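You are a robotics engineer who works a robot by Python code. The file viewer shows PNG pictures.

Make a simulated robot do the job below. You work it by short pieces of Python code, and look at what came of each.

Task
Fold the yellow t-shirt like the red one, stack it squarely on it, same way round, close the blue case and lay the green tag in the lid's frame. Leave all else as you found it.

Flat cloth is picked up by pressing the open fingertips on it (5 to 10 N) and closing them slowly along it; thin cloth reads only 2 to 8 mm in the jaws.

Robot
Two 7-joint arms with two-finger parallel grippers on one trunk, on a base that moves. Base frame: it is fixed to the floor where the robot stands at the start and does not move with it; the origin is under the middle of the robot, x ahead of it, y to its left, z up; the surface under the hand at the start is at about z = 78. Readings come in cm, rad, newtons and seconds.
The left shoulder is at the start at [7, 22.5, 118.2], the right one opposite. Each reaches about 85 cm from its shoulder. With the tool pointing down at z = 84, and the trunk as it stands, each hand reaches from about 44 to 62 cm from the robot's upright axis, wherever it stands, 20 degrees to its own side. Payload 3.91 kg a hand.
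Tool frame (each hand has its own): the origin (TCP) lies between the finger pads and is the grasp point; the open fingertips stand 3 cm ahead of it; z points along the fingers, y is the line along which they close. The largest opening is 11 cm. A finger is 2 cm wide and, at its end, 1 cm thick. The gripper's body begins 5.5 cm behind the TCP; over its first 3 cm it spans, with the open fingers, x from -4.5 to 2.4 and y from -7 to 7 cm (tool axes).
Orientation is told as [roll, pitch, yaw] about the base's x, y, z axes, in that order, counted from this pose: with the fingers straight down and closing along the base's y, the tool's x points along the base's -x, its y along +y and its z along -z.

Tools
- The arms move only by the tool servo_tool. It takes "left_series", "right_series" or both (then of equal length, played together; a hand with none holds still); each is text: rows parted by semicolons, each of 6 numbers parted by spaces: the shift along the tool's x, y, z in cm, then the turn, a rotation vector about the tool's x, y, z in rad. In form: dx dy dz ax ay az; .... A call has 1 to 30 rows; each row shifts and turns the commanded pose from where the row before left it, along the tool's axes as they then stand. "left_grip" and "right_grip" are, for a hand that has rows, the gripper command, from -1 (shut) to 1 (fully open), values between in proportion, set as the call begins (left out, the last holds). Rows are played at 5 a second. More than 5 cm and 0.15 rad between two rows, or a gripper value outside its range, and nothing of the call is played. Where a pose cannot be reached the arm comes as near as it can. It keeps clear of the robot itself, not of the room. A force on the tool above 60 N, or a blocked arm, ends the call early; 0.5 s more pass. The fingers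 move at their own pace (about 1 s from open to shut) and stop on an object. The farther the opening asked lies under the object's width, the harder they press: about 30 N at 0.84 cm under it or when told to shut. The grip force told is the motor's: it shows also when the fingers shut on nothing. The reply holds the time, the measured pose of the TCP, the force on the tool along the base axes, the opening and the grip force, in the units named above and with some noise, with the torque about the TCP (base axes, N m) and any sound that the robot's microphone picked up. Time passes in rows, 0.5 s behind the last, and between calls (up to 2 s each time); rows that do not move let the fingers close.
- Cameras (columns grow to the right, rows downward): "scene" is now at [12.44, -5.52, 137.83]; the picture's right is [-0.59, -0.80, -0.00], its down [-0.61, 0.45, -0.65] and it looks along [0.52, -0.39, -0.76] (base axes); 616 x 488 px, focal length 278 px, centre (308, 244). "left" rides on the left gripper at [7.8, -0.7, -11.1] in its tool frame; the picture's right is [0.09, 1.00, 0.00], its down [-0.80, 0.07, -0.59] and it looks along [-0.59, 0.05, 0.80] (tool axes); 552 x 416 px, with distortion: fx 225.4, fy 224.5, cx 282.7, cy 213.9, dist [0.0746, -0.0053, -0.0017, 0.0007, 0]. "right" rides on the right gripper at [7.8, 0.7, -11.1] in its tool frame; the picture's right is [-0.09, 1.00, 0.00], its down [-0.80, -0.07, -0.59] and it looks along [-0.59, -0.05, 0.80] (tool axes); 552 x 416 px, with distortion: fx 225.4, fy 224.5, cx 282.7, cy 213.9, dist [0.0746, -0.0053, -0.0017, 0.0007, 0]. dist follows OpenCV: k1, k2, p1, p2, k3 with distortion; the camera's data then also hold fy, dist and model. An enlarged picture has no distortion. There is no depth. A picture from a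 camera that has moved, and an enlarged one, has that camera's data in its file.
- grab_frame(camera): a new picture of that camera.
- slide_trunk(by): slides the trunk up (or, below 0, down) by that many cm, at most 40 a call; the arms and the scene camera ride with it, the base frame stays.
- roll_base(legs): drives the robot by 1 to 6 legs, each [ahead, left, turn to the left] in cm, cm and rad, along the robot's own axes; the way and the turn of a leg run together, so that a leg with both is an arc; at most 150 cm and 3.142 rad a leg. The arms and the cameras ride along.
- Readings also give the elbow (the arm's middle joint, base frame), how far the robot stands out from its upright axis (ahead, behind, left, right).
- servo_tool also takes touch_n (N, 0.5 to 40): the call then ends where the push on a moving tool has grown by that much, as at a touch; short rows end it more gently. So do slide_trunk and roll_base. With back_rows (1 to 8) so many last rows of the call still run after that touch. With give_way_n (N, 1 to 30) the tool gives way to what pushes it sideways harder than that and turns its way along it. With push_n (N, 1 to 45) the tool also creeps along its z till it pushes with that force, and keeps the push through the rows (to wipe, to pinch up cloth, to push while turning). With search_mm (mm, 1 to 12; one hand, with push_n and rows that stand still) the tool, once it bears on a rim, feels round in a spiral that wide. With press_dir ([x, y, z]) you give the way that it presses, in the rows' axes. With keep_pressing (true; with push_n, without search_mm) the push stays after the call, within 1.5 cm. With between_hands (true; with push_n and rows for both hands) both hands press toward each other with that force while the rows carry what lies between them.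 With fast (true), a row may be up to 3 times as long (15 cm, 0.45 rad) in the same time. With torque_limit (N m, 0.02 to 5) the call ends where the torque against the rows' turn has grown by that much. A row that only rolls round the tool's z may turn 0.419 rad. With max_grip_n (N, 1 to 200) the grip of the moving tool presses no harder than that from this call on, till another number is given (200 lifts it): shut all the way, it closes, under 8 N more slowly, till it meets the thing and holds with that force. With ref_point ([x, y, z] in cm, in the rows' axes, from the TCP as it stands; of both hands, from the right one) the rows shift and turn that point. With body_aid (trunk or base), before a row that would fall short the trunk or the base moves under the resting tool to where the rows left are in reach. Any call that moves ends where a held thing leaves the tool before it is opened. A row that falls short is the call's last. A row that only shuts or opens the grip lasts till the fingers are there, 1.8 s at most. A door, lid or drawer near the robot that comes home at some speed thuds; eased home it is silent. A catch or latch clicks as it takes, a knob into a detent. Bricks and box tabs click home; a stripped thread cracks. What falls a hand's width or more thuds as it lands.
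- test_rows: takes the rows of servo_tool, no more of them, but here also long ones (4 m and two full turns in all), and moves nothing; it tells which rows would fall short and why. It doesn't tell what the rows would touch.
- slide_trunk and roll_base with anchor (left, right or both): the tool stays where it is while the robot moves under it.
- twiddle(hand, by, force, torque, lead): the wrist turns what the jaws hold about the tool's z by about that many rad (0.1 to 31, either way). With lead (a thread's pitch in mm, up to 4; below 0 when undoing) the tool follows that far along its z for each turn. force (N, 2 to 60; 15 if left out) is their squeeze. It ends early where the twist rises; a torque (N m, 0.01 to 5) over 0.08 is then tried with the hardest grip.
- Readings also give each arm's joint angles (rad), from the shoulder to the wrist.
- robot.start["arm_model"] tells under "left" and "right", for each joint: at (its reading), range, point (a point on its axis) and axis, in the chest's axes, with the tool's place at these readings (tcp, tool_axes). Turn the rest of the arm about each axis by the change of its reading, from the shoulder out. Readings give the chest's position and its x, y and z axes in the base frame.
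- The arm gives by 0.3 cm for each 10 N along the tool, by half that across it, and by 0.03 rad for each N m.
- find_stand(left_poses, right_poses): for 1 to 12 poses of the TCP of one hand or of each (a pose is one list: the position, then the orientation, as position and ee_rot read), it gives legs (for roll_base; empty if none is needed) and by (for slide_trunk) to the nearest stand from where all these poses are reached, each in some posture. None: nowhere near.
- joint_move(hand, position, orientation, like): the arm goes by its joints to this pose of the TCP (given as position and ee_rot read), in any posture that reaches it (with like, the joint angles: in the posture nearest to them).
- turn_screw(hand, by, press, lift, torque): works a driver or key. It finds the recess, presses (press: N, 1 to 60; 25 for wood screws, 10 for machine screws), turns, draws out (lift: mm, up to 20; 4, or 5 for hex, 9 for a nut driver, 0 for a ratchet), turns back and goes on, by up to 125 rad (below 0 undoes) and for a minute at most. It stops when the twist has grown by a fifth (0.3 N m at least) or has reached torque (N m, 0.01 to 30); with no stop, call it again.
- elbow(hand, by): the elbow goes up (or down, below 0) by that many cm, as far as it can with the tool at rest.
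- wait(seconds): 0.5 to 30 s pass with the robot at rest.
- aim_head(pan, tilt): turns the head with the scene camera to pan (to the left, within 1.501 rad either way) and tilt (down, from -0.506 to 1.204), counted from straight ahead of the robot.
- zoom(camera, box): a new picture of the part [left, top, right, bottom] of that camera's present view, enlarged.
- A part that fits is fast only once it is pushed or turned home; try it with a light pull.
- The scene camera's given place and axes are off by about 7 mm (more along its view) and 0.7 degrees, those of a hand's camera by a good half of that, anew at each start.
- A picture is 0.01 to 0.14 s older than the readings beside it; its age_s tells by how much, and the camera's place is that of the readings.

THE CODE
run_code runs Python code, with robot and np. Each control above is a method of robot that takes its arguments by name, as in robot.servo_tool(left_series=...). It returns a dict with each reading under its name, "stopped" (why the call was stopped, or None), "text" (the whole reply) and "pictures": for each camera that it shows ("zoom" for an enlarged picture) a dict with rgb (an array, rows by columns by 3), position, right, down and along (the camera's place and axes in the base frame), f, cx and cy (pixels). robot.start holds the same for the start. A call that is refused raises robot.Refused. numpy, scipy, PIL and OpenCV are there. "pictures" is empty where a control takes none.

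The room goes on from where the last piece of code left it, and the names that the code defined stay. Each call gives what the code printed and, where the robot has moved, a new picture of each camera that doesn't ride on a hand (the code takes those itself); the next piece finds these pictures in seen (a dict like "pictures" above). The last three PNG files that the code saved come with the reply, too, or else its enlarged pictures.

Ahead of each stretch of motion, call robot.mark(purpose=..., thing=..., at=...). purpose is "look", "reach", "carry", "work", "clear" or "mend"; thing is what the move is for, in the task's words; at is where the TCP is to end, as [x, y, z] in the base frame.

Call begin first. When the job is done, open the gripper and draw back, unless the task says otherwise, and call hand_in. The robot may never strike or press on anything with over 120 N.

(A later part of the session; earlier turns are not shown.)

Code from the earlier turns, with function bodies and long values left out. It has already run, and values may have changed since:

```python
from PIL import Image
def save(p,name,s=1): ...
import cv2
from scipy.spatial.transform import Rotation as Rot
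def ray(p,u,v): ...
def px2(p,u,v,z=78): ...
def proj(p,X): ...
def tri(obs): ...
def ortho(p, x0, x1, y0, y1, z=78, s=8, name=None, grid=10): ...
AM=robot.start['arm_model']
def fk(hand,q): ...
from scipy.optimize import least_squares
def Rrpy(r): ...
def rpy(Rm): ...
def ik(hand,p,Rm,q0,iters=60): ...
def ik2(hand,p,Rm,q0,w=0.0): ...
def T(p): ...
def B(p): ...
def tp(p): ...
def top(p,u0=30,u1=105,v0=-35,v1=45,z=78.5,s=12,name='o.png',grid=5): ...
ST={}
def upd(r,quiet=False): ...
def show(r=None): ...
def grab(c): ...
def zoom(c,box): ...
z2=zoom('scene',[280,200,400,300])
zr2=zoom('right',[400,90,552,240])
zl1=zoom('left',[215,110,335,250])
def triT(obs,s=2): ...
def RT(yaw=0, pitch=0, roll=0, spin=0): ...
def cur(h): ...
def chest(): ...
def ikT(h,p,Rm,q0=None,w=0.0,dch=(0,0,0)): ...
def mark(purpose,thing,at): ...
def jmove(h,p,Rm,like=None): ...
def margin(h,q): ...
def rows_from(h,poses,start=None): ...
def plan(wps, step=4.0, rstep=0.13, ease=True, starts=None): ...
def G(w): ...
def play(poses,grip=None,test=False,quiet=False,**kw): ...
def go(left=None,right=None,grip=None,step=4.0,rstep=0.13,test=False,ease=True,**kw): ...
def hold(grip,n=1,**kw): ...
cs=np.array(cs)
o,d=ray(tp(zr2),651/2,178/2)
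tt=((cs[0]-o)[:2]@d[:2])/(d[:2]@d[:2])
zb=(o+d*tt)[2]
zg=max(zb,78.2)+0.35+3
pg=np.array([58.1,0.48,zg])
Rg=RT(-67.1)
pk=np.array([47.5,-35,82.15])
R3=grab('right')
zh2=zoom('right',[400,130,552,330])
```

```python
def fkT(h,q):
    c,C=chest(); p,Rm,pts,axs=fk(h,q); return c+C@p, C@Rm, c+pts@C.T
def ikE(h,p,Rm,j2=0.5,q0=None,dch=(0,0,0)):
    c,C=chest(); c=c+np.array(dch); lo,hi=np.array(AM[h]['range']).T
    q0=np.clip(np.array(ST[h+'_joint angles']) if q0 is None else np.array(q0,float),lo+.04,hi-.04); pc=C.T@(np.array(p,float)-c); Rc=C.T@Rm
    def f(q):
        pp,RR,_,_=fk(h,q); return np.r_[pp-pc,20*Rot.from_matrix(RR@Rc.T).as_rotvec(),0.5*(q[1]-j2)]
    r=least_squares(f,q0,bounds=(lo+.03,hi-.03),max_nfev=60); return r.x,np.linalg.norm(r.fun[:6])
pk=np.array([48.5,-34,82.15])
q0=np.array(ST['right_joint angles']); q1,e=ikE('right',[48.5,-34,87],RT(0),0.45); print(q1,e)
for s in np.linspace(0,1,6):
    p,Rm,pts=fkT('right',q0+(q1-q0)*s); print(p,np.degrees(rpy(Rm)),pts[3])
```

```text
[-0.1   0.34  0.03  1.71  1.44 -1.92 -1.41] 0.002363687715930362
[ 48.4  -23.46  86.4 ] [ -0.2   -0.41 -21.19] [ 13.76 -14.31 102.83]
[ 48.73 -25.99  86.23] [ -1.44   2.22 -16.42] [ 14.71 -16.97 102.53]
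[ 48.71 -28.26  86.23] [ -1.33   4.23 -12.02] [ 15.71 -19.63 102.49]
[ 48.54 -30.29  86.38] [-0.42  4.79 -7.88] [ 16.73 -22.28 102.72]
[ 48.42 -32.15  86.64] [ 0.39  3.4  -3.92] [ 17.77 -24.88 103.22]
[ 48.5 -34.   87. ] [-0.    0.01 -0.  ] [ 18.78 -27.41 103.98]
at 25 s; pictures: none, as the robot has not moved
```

```python
def ikJ(h,p,Rm,j,val,q0=None,dch=(0,0,0)):
    c,C=chest(); c=c+np.array(dch); lo,hi=np.array(AM[h]['range']).T
    q0=np.clip(np.array(ST[h+'_joint angles']) if q0 is None else np.array(q0,float),lo+.04,hi-.04); pc=C.T@(np.array(p,float)-c); Rc=C.T@Rm
    def f(q):
        pp,RR,_,_=fk(h,q); return np.r_[pp-pc,20*Rot.from_matrix(RR@Rc.T).as_rotvec(),2*(q[j]-val)]
    r=least_squares(f,q0,bounds=(lo+.03,hi-.03),max_nfev=60); return r.x,np.linalg.norm(r.fun[:6])
for P_ in ([49.5,-33,85],[49.5,-33,82.15]):
  for v in (-1.2,-0.8,-0.4,0,0.4,0.8):
    q1,e=ikJ('right',P_,RT(0),4,v); print(v,q1,round(e,2),fkT('right',q1)[2][3]-chest()[0])
go(right=[([51,-24,84],RT(-20)),([51.5,-31,83.5],RT(-10)),([51.5,-32,82.15],RT(-10))],test=True);
```

```text
-1.2 [ 0.1  -0.15  0.86  1.69 -1.2  -1.76  0.35] 0.0 [ 11.21 -19.07 -29.51]
-0.8 [-0.   -0.14  0.73  1.76 -0.8  -1.71  0.07] 0.0 [  8.31 -19.5  -29.83]
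-0.4 [-0.08 -0.11  0.61  1.79 -0.4  -1.68 -0.21] 0.0 [  6.31 -20.13 -29.9 ]
0 [-0.12 -0.07  0.49  1.81 -0.   -1.68 -0.48] 0.0 [  5.17 -21.21 -29.91]
0.4 [-0.13 -0.01  0.38  1.8   0.4  -1.68 -0.76] 0.0 [  4.92 -22.76 -29.9 ]
0.8 [-0.11  0.07  0.26  1.76  0.8  -1.71 -1.04] 0.0 [  5.52 -24.77 -29.83]
-1.2 [ 0.02 -0.04  0.75  1.6  -1.2  -1.62  0.46] 0.0 [  9.14 -22.24 -29.89]
-0.8 [-0.04 -0.07  0.68  1.67 -0.8  -1.61  0.13] 0.0 [  7.17 -21.35 -29.96]
-0.4 [-0.09 -0.08  0.59  1.72 -0.4  -1.6  -0.18] 0.0 [  5.79 -21.   -29.93]
0 [-0.12 -0.07  0.49  1.73 -0.   -1.6  -0.48] 0.0 [  5.14 -21.2  -29.91]
0.4 [-0.11 -0.04  0.4   1.72  0.4  -1.6  -0.79] 0.0 [  5.34 -21.84 -29.93]
0.8 [-0.08 -0.    0.31  1.67  0.8  -1.61 -1.1 ] 0.0 [  6.4  -22.78 -29.96]
4 rows: every row is in reach
at 25 s; pictures: scene
```

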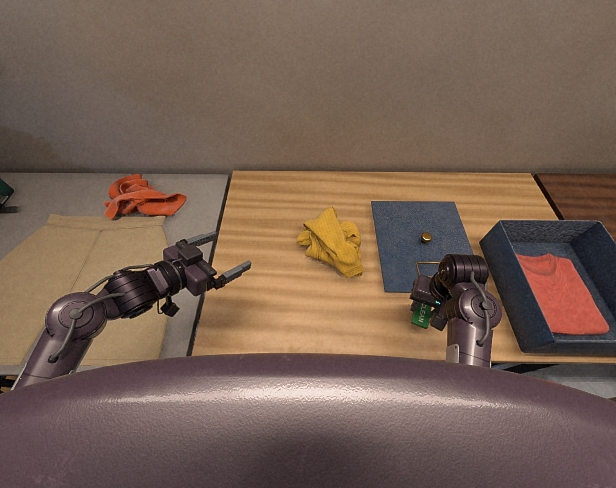

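```python
def ok(r): return 'short' not in r['text']
pk=np.array([50.8,-33,82.15])
w=[([50.8,-25,84],RT(-20)),([51,-32,83.3],RT(-11)),(pk,RT(-10))]
if ok(go(right=w,step=3,test=True)):
    mark('carry','green tag',pk)
    go(right=w,step=3)
    print(T(ST['right_elbow']))
```

```text
5 rows: every row is in reach
l T [54.97 25.09 98.99] rpyT [ -0.4 -65.1 -39.4] F [-0.4, -4.8, 0.3] w 11.0 gf 0.0 q [-0.52  0.55  0.21  2.14 -0.74 -0.13  0.52]
r T [ 50.86 -32.99  82.17] rpyT [-0.   0.1 -9.9] F [1.3, 0.0, 1.1] w 3.93 gf 13.8 q [-0.07 -0.06  0.57  1.69 -0.41 -1.6   0.02]
clock: 26.1 | right joints allow a turn about the tool's z of: [4.363, -3.84] | robot x, y, heading: [13.31, 0.1, -0.357] | chest position: [13.42, 0.13, 132.15] | stopped: None
[ 19.11 -16.74 102.1 ]
at 26 s; pictures: scene
```

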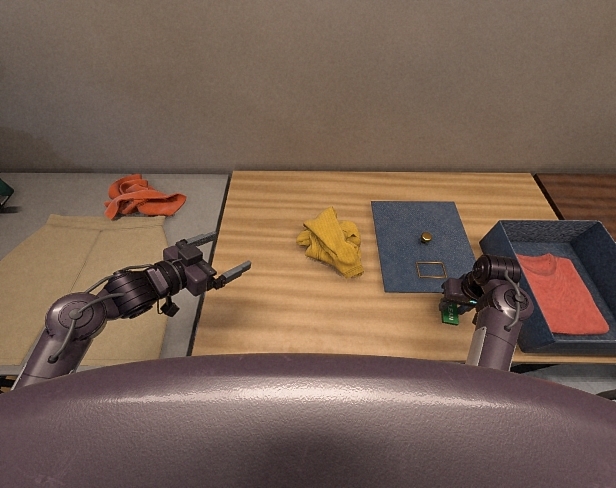

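```python
X,e=triT([(zh2,683,395),(zr2,420,329)]); print(X,e)
X2,e=triT([(zh2,683,395),(zl1,295,249),(z2,851,688)]); print(X2,e)
Xl,e=triT([(zh2,932,208),(zr2,570,251)]); print(Xl,e)
hd_=(Xl-X)[:2]; hd_/=np.linalg.norm(hd_); yaw=np.degrees(np.arctan2(-hd_[0],hd_[1])); print(yaw)
inn=np.array([hd_[1],-hd_[0]])
pc=np.r_[X[:2]+1.1*hd_+1.1*inn,86.5]
mark('clear','green tag',pk+[0,0,3])
hold({'right':5.0},1,max_grip_n=200)
w=[(pk+[0.6,0.3,3.2],RT(-10)),([57,-20,88],RT(8)),(pc,RT(yaw))]
if ok(go(right=w,test=True)):
    mark('reach','yellow t-shirt',pc)
    go(right=w)
    R4=grab('right'); z4=zoom('right',[190,70,400,230]); save(z4,'z1.png',2)
```

```text
[ 63.04 -10.7   79.12] [0.1, 0.1]
[ 62.19 -10.73  79.37] [0.43, 0.48, 0.08]
[60.64 -5.06 78.17] [0.07, 0.07]
23.008484580641113
l T [54.99 25.09 98.98] rpyT [ -0.4 -65.1 -39.4] F [-0.4, -4.8, 0.2] w 11.0 gf 0.0 q [-0.52  0.55  0.21  2.14 -0.74 -0.13  0.52]
r T [ 50.83 -32.97  82.11] rpyT [-0.1  0.1 -9.9] F [0.7, 0.2, -0.1] w 5.02 gf 0.0 q [-0.07 -0.06  0.57  1.69 -0.41 -1.6   0.02]
clock: 26.9 | right joints allow a turn about the tool's z of: [4.363, -3.84] | robot x, y, heading: [13.31, 0.1, -0.357] | chest position: [13.44, 0.12, 132.14] | stopped: None
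9 rows: right hand would fall short: row 4, 5 (row 4: the arm would meet the robot's body; short by 1.0 cm and 0.017 rad; another posture of the arm reaches the last pose; with body_aid the robot looks for a place from which the rows are in reach)
at 27 s; pictures: scene
```

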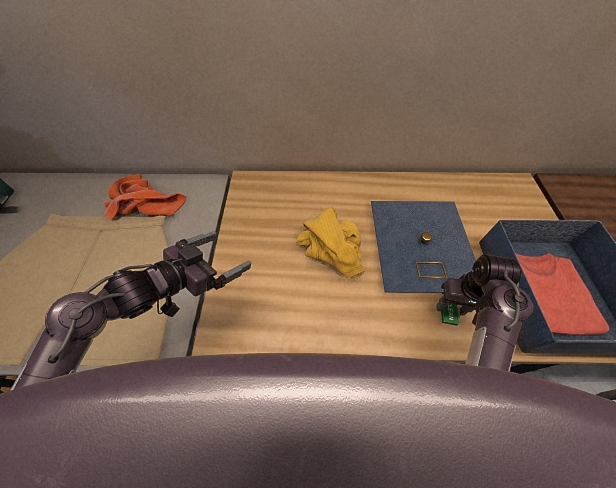

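```python
def tc(ptip,Rm): return (np.asarray(ptip,float)-3*Rm[:,2],Rm)
def tip(h):
    p,Rm=cur(h); return p+3*Rm[:,2]
pc=np.array([63.3,-9.3,83.5])
w=[(pk+[0.6,0.3,3.0],RT(-10,-3)),tc([58,-20,84.5],RT(8,-14)),tc(pc,RT(23,-10))]
if ok(go(right=w,test=True)):
    mark('reach','yellow t-shirt',pc+[0,0,3])
    go(right=w)
    R4=grab('right'); z4=zoom('right',[190,70,400,230]); save(z4,'z1.png',2)
```

```text
9 rows: every row is in reach
l T [54.96 25.14 98.99] rpyT [ -0.4 -65.1 -39.4] F [-0.7, -4.3, 0.1] w 11.0 gf 0.1 q [-0.52  0.55  0.21  2.14 -0.74 -0.13  0.52]
r T [62.82 -9.52 86.56] rpyT [  0.3 -10.   22.9] F [-1.7, 0.9, 0.2] w 5.02 gf 0.1 q [ 0.1  -0.05 -0.03  1.6  -0.44 -1.54  0.08]
clock: 29.3 | right joints allow a turn about the tool's z of: [3.142, -4.712] | robot x, y, heading: [13.31, 0.1, -0.357] | chest position: [13.49, 0.17, 132.14] | stopped: None
at 29 s; pictures: scene, z1.png
```

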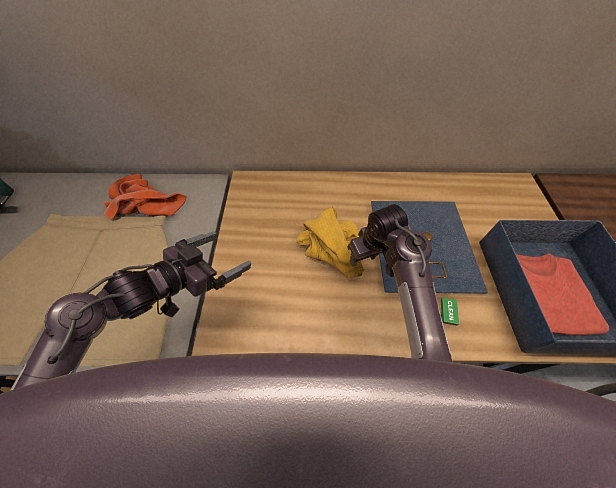

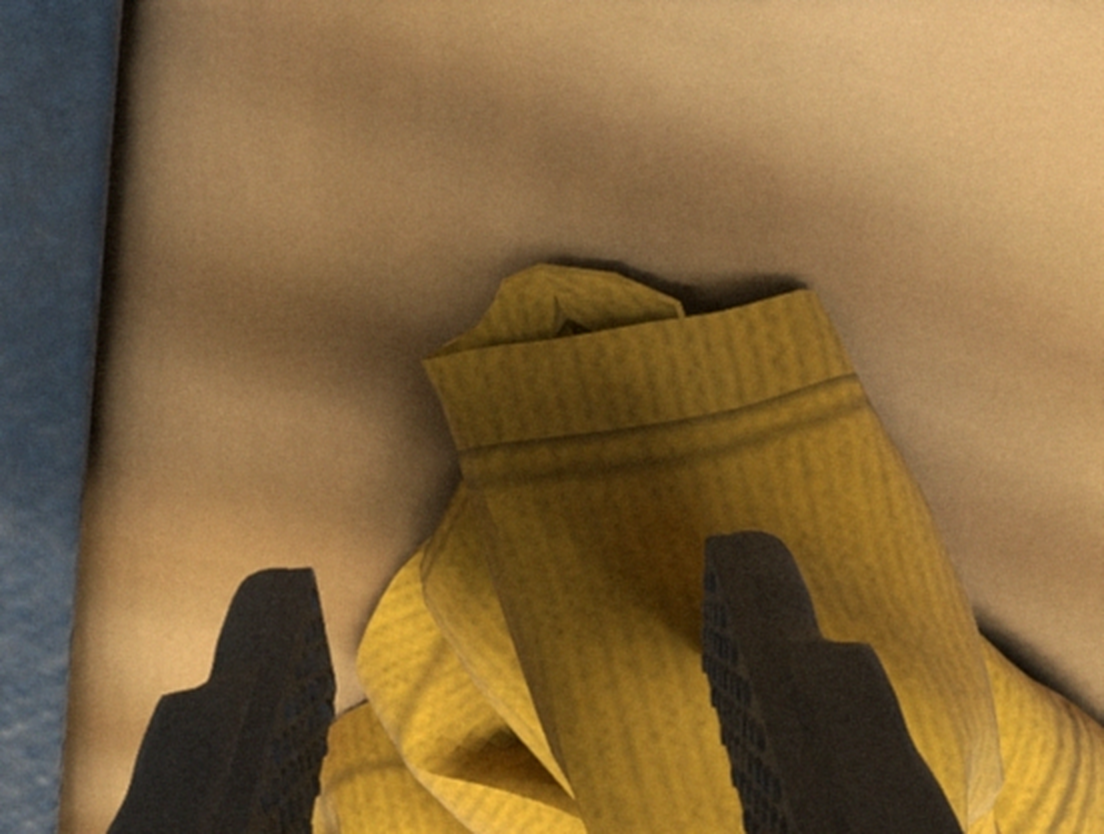

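```python
X,e=triT([(z4,422,360),(zh2,683,395)]); print(X,e)
X2,e=triT([(z4,422,360),(zr2,420,329)]); print(X2,e)
Xl,e=triT([(z4,810,290),(zh2,932,208)]); print(Xl,e)
def overlay(p,pts,name,s=2,col=(255,0,0)):
    im=cv2.resize(p['rgb'],None,fx=s,fy=s,interpolation=cv2.INTER_CUBIC)
    for poly in pts:
        uv=proj(tp(p),poly)*s
        if len(uv)==1: cv2.circle(im,tuple(map(int,uv[0])),5,col,1)
        else: cv2.polylines(im,[uv.astype(np.int32)],True,col,1)
    Image.fromarray(im).save(name)
def feet(pt,Rm,w):
    x=Rm[:,0].copy(); x[2]=0; x/=np.linalg.norm(x); y=Rm[:,1]
    return [np.array([pt+s*(w/2)*y+x,pt+s*(w/2+1)*y+x,pt+s*(w/2+1)*y-x,pt+s*(w/2)*y-x]) for s in (1,-1)]
pt=np.array([63.3,-9.5,78.8])
overlay(z4,feet(pt,RT(23,-10),5.0),'z1.png')
```

```text
[ 62.98 -10.6   78.99] [0.2, 0.2]
[ 63.13 -10.37  78.72] [0.12, 0.12]
[60.34 -5.14 78.39] [0.18, 0.18]
at 29 s; pictures: z1.png
```

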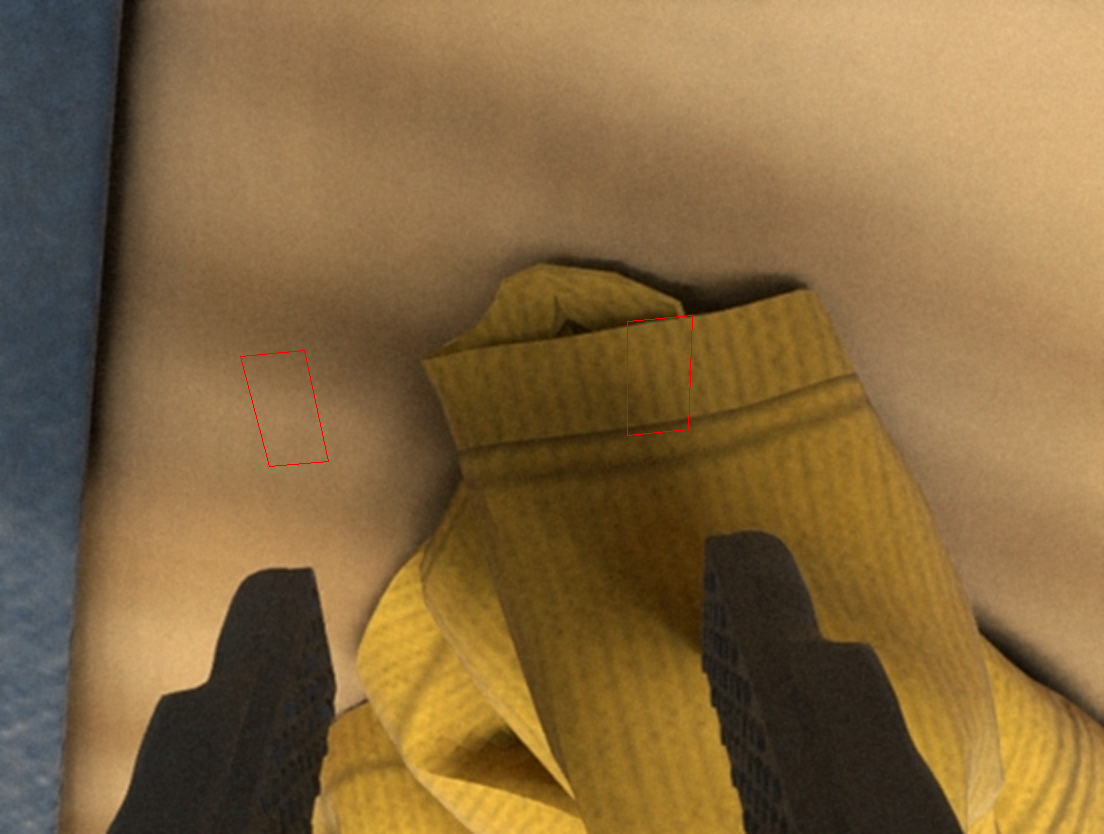

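```python
pt=np.array([63.55,-8.95,78.0]); Rg=RT(23,-10)
mark('reach','yellow t-shirt',pt+[0,0,3])
go(right=[tc(pt+[0,0,2.0],Rg)],step=2.0,quiet=True)
go(right=[tc(pt+[0,0,-0.6],Rg)],step=0.45,ease=False,touch_n=5)
print('tip',tip('right'))
mark('work','yellow t-shirt',pt+[0,0,3])
hold({'right':0},7,push_n=7,max_grip_n=30)
print('tip',tip('right'))
z5=zoom('right',[190,90,400,250]); save(z5,'z1.png',2)
```

```text
l T [54.99 25.15 98.97] rpyT [ -0.5 -65.1 -39.4] F [-1.5, -4.3, 0.3] w 11.0 gf 0.1 q [-0.52  0.55  0.21  2.14 -0.74 -0.13  0.52]
r T [63.12 -9.11 81.65] rpyT [  0.  -10.1  23.3] F [-0.7, 0.9, 2.3] w 5.02 gf 0.0 q [ 0.12  0.01 -0.11  1.45 -0.39 -1.38  0.1 ]
clock: 32.1 | right joints allow a turn about the tool's z of: [1.745, -5.411] | robot x, y, heading: [13.31, 0.1, -0.357] | chest position: [13.49, 0.19, 132.14] | stopped in row 6 (right hand): the force on the tool changed by as much as was asked; the commanded pose now lies on the row's line, as far along as the tool got | stopped: stopped in row 6 (right hand): the force on the tool changed by as much as was asked; the commanded pose now lies on the row's line, as far along as the tool got
tip [63.6 -8.9 78.7]
l T [54.97 25.18 98.98] rpyT [ -0.5 -65.1 -39.4] F [-1.5, -4.3, 0.1] w 11.0 gf 0.0 q [-0.52  0.55  0.21  2.14 -0.74 -0.13  0.52]
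r T [63.16 -9.04 81.59] rpyT [ -0.2 -10.   23.5] F [-2.0, 1.9, 6.8] w 0.44 gf 30.6 q [ 0.12  0.01 -0.11  1.45 -0.39 -1.38  0.1 ]
clock: 35.3 | right joints allow a turn about the tool's z of: [1.745, -5.411] | robot x, y, heading: [13.31, 0.1, -0.357] | chest position: [13.47, 0.24, 132.15] | stopped: None
tip [63.64 -8.84 78.64]
at 35 s; pictures: scene, z1.png
```

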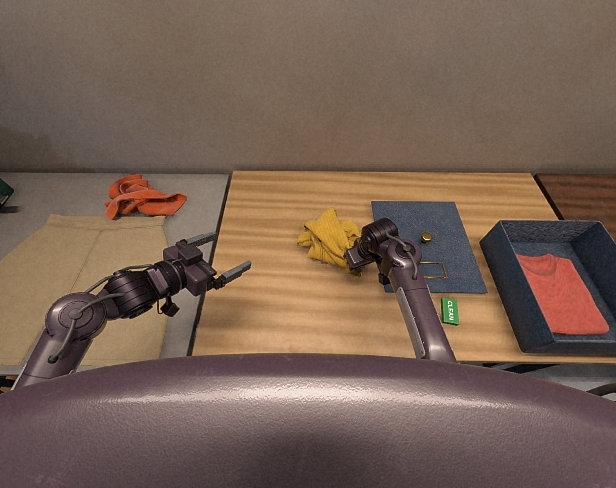

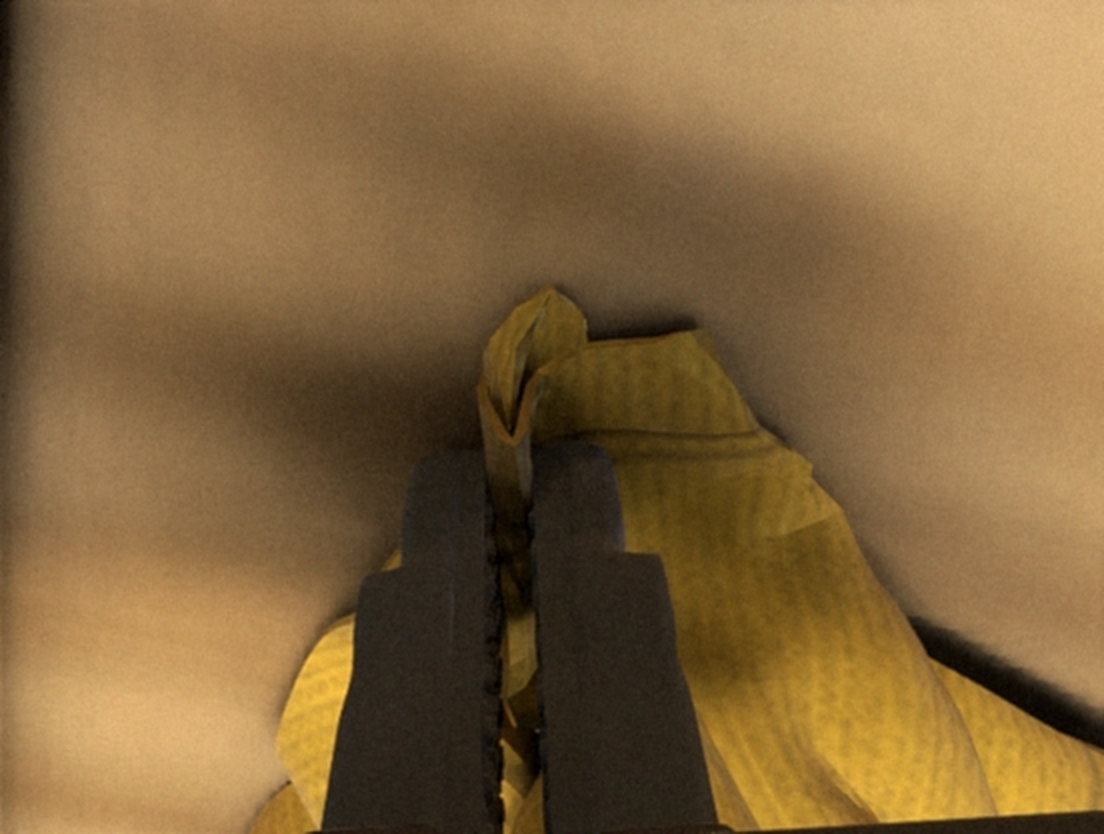

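```python
w=[tc([64.5,-8,88],RT(23,-22)),tc([68,-4,108],RT(25,-58)),tc([72,0,133],RT(28,-92))]
r=go(right=w,test=True)
if ok(r):
    mark('work','yellow t-shirt',w[-1][0])
    go(right=w)
    L3=grab('left'); save(L3,'l.png',2)
```

```text
15 rows: every row is in reach
l T [54.99 25.15 98.97] rpyT [ -0.5 -65.1 -39.4] F [-0.9, -4.4, 0.4] w 11.0 gf 0.1 q [-0.52  0.55  0.21  2.14 -0.74 -0.13  0.52]
r T [ 69.41  -1.51 132.65] rpyT [-178.   -88.2 -154.3] F [-0.3, 3.5, -1.6] w 0.44 gf 30.0 q [ 0.35  0.02 -0.09  2.2  -0.6  -0.82  0.54]
clock: 40.0 | right joints allow a turn about the tool's z of: [0.349, -4.363] | robot x, y, heading: [13.31, 0.1, -0.357] | chest position: [13.54, 0.17, 132.17] | stopped: None
at 41 s; pictures: scene, l.png
```

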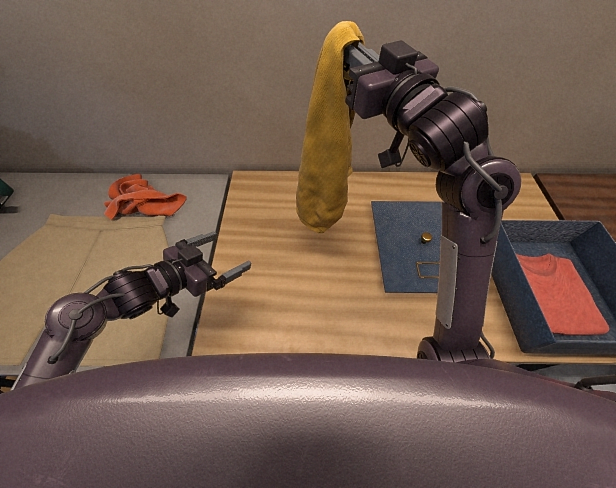

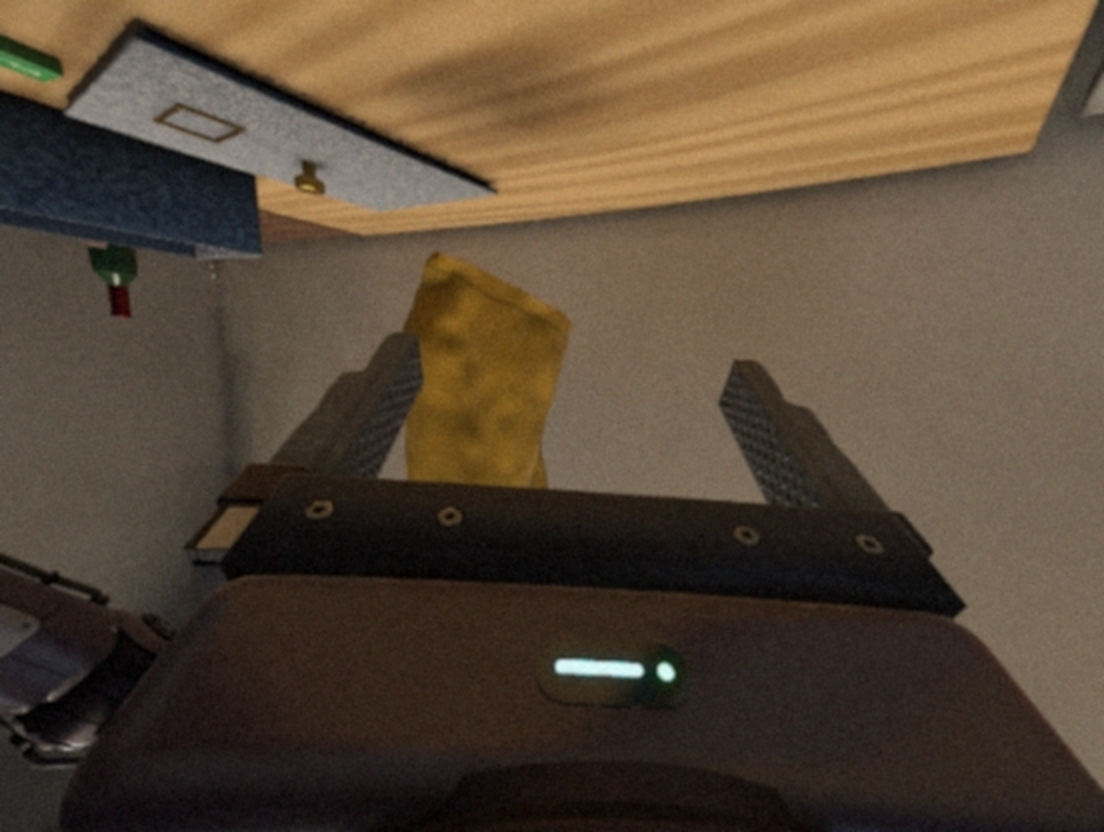

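```python
def flip(p,name,s=2):
    im=cv2.resize(p['rgb'][::-1,::-1],None,fx=s,fy=s,interpolation=cv2.INTER_CUBIC); Image.fromarray(im).save(name)
za=zoom('scene',[240,10,420,140]); save(za,'z1.png',2)
zb=zoom('scene',[255,125,400,240]); save(zb,'z2.png',2)
zc=zoom('left',[160,110,340,250]); save(zc,'z3.png',2)
```

```text
at 41 s; pictures: z1.png, z2.png, z3.png
```

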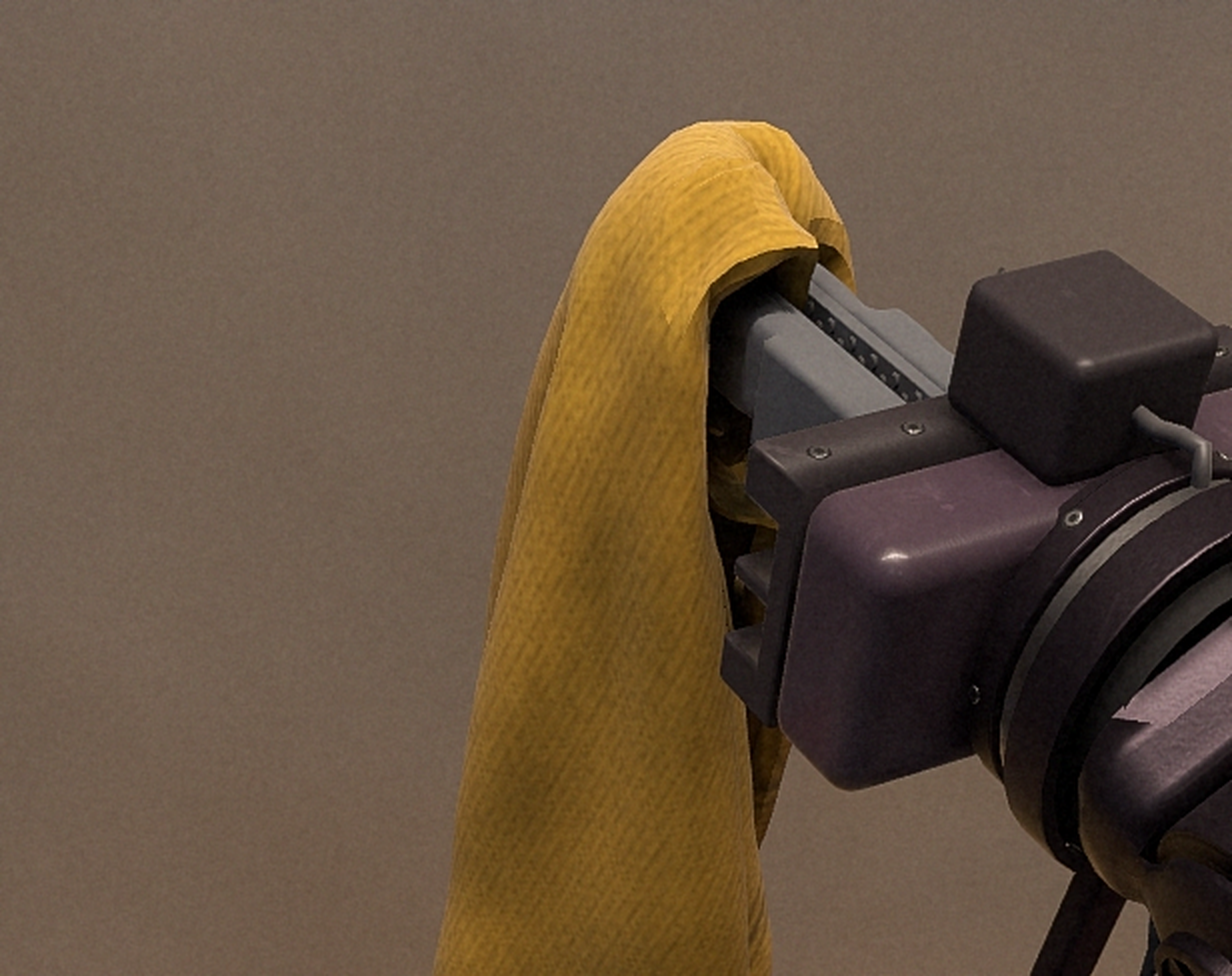

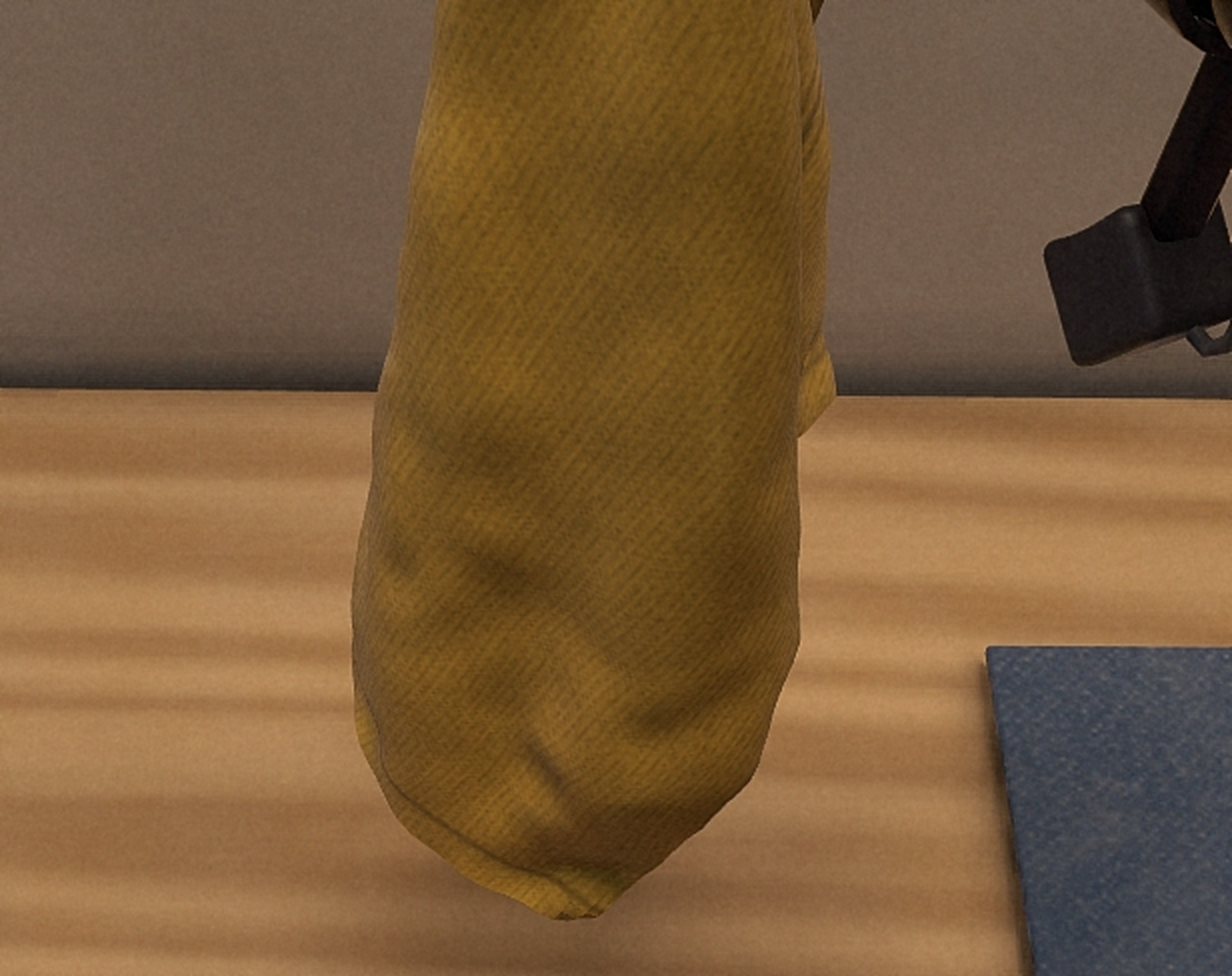

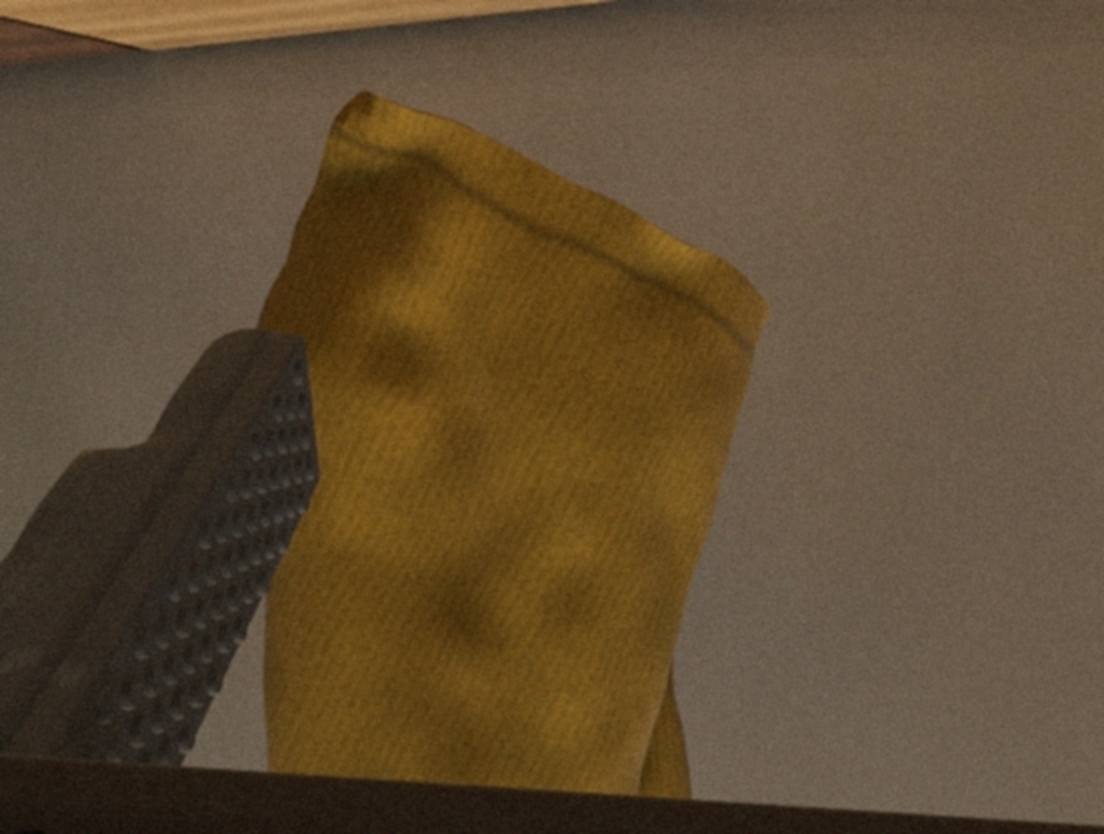

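```python
R5=grab('right'); save(R5,'r.png',2)
```

```text
at 41 s; pictures: r.png
```

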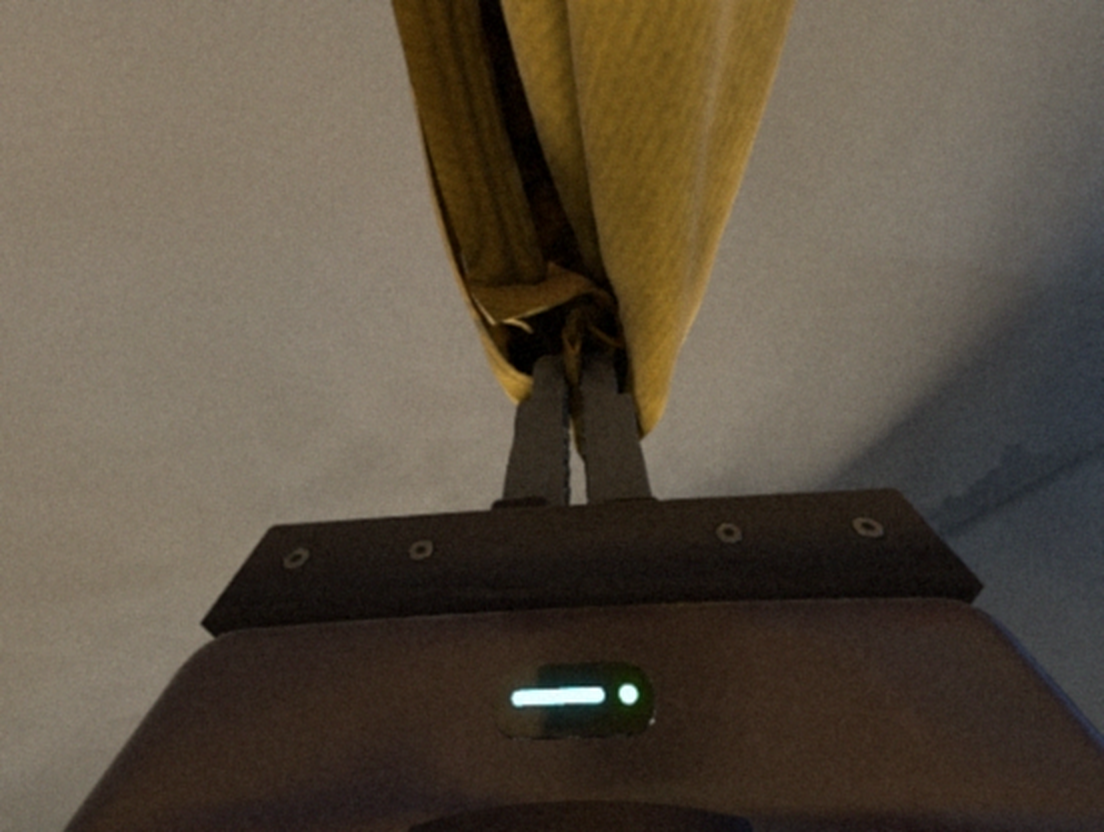

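```python
print(triT([(zb,575,918),(zc,365,93)]), triT([(zb,356,720),(zc,768,305)]), tip('right'))
zd=zoom('right',[170,0,420,190]); flip(zd,'z1.png')
ze=zoom('scene',[325,90,375,200]); save(ze,'z2.png',2)
zf=zoom('scene',[290,185,350,240]); save(zf,'z3.png',2)
```

```text
(array([67.34,  1.86, 90.94]), [0.27, 0.27]) (array([73.17,  9.69, 94.81]), [1.65, 1.65]) [ 72.06  -0.11 132.75]
at 41 s; pictures: z1.png, z2.png, z3.png
```

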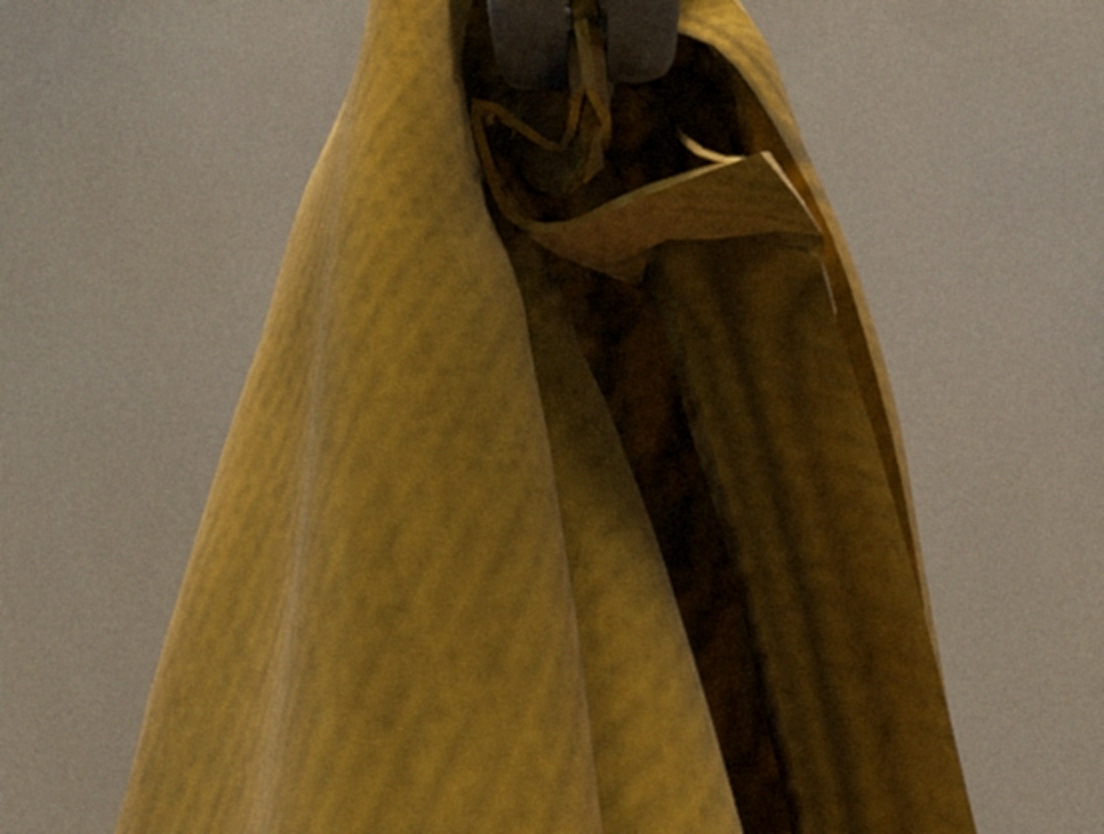

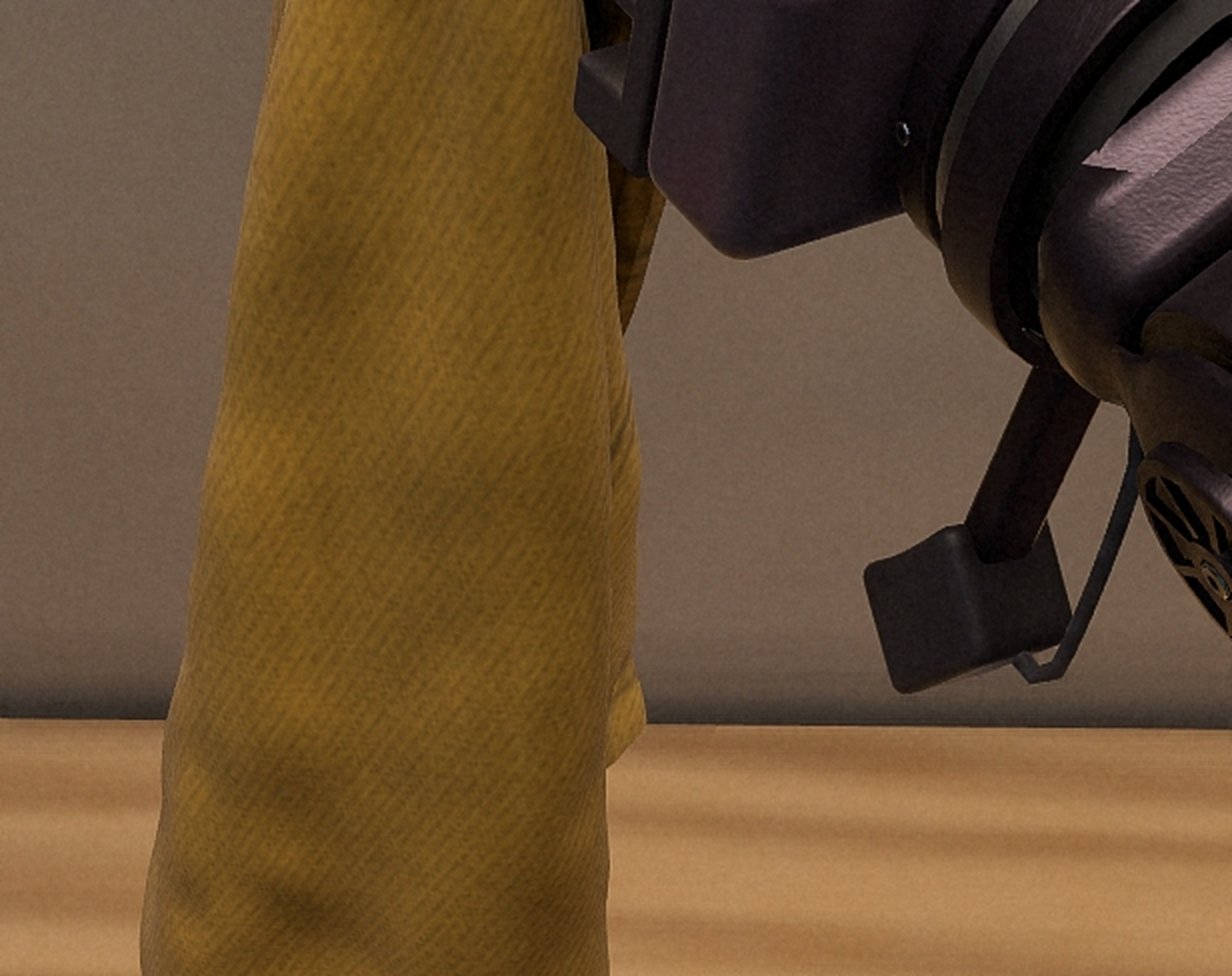

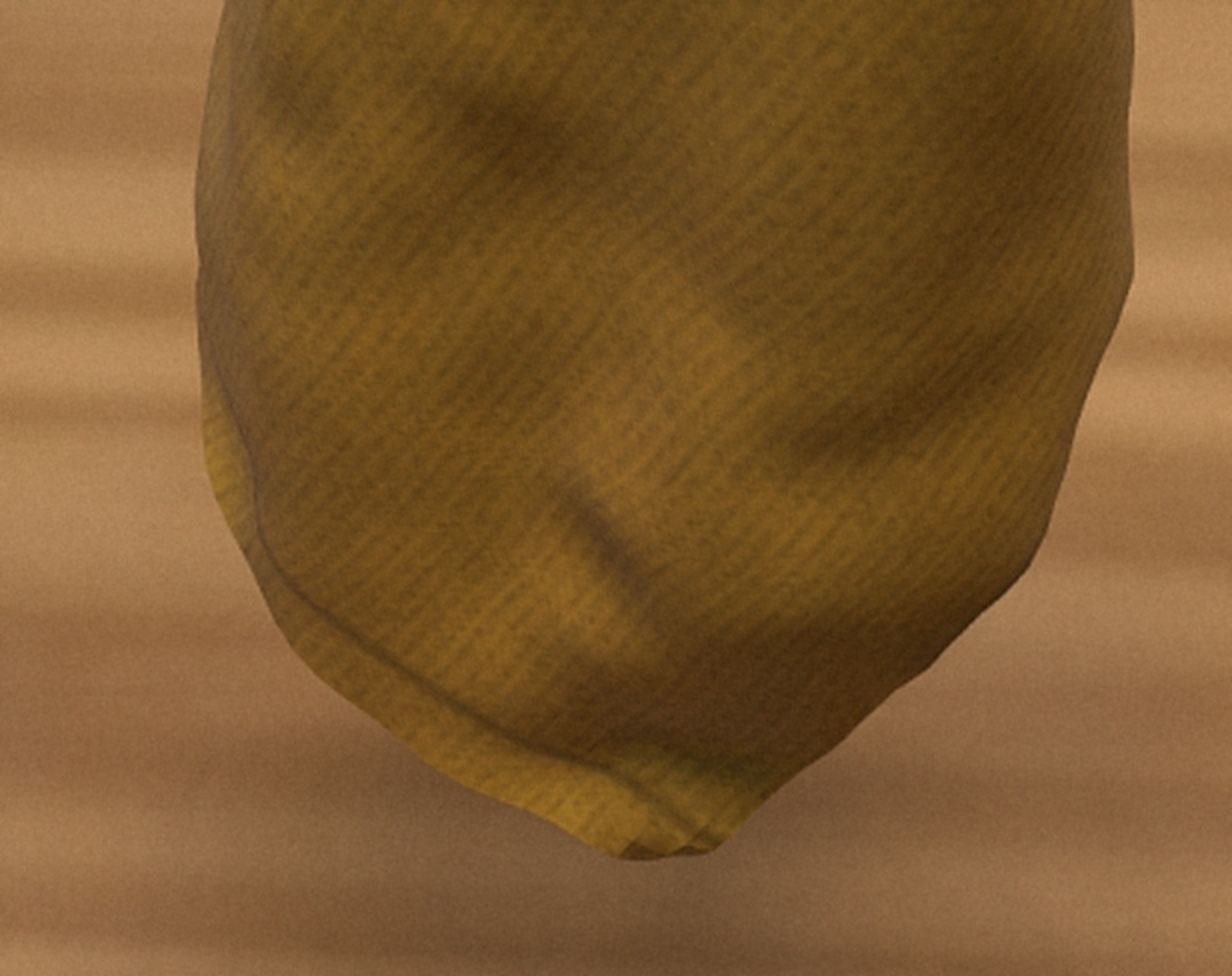

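```python
for yw,tp_ in ((-10,[73,-2,133]),(-25,[73,-6,133]),(-35,[72,-10,133])):
    wr=[tc(tp_,RT(yw,-85))]; wl=[([52,13,104],RT(-35,-85))]
    print(yw,ikT('right',*wr[0],w=0.05),ikT('left',*wl[0],w=0.05))
    go(left=wl,right=wr,test=True)
```

```text
-10 (array([ 1.38,  0.63, -1.33,  2.08,  0.08, -1.63,  1.31]), np.float64(0.017965210740076794)) (array([-0.66,  0.21, -0.1 ,  2.26, -0.42, -0.05,  0.09]), np.float64(0.00018491900520909365))
7 rows: every row is in reach
-25 (array([ 1.21,  0.46, -1.01,  1.97, -0.66, -1.9 ,  1.79]), np.float64(0.0007117778250757788)) (array([-0.66,  0.21, -0.1 ,  2.26, -0.42, -0.05,  0.09]), np.float64(0.00018491900520909365))
9 rows: every row is in reach
-35 (array([ 1.46,  0.61, -1.39,  1.99, -0.  , -1.98,  1.46]), np.float64(0.4395446170451488)) (array([-0.66,  0.21, -0.1 ,  2.26, -0.42, -0.05,  0.09]), np.float64(0.00018491900520909365))
10 rows: every row is in reach
at 41 s; pictures: scene
```

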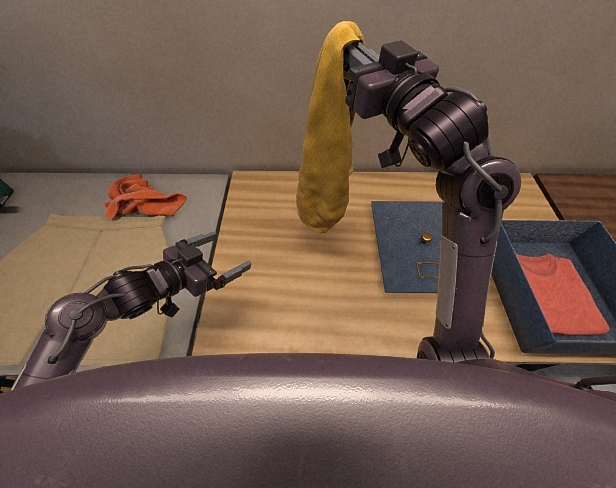

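```python
wr=[tc([72,-9,133],RT(-35,-85))]; wl=[([53,9,104],RT(-42,-85))]
if ok(go(left=wl,right=wr,test=True)):
    mark('reach','yellow t-shirt',wl[0][0])
    go(left=wl,right=wr)
    L4=grab('left'); flip(L4,'l.png')
    zc=zoom('left',[140,40,420,260]); flip(zc,'z3.png')
```

```text
10 rows: every row is in reach
l T [ 53.05   8.88 104.02] rpyT [  0.1 -84.9 -42.1] F [-0.2, -4.9, 0.6] w 11.0 gf 0.0 q [-0.54  0.23 -0.18  2.21 -0.48 -0.1   0.12]
r T [ 69.56  -7.24 133.25] rpyT [  3.6 -85.2 -37.7] F [-1.4, 2.0, -4.0] w 0.44 gf 30.3 q [ 1.49  0.56 -1.41  1.98  0.02 -2.02  1.45]
clock: 47.0 | left joints allow a turn about the tool's z of: [3.491, -2.094] | right joints allow a turn about the tool's z of: [1.571, -0.873] | robot x, y, heading: [13.31, 0.1, -0.357] | chest position: [13.56, 0.05, 132.01] | stopped: None
at 48 s; pictures: scene, l.png, z3.png
```

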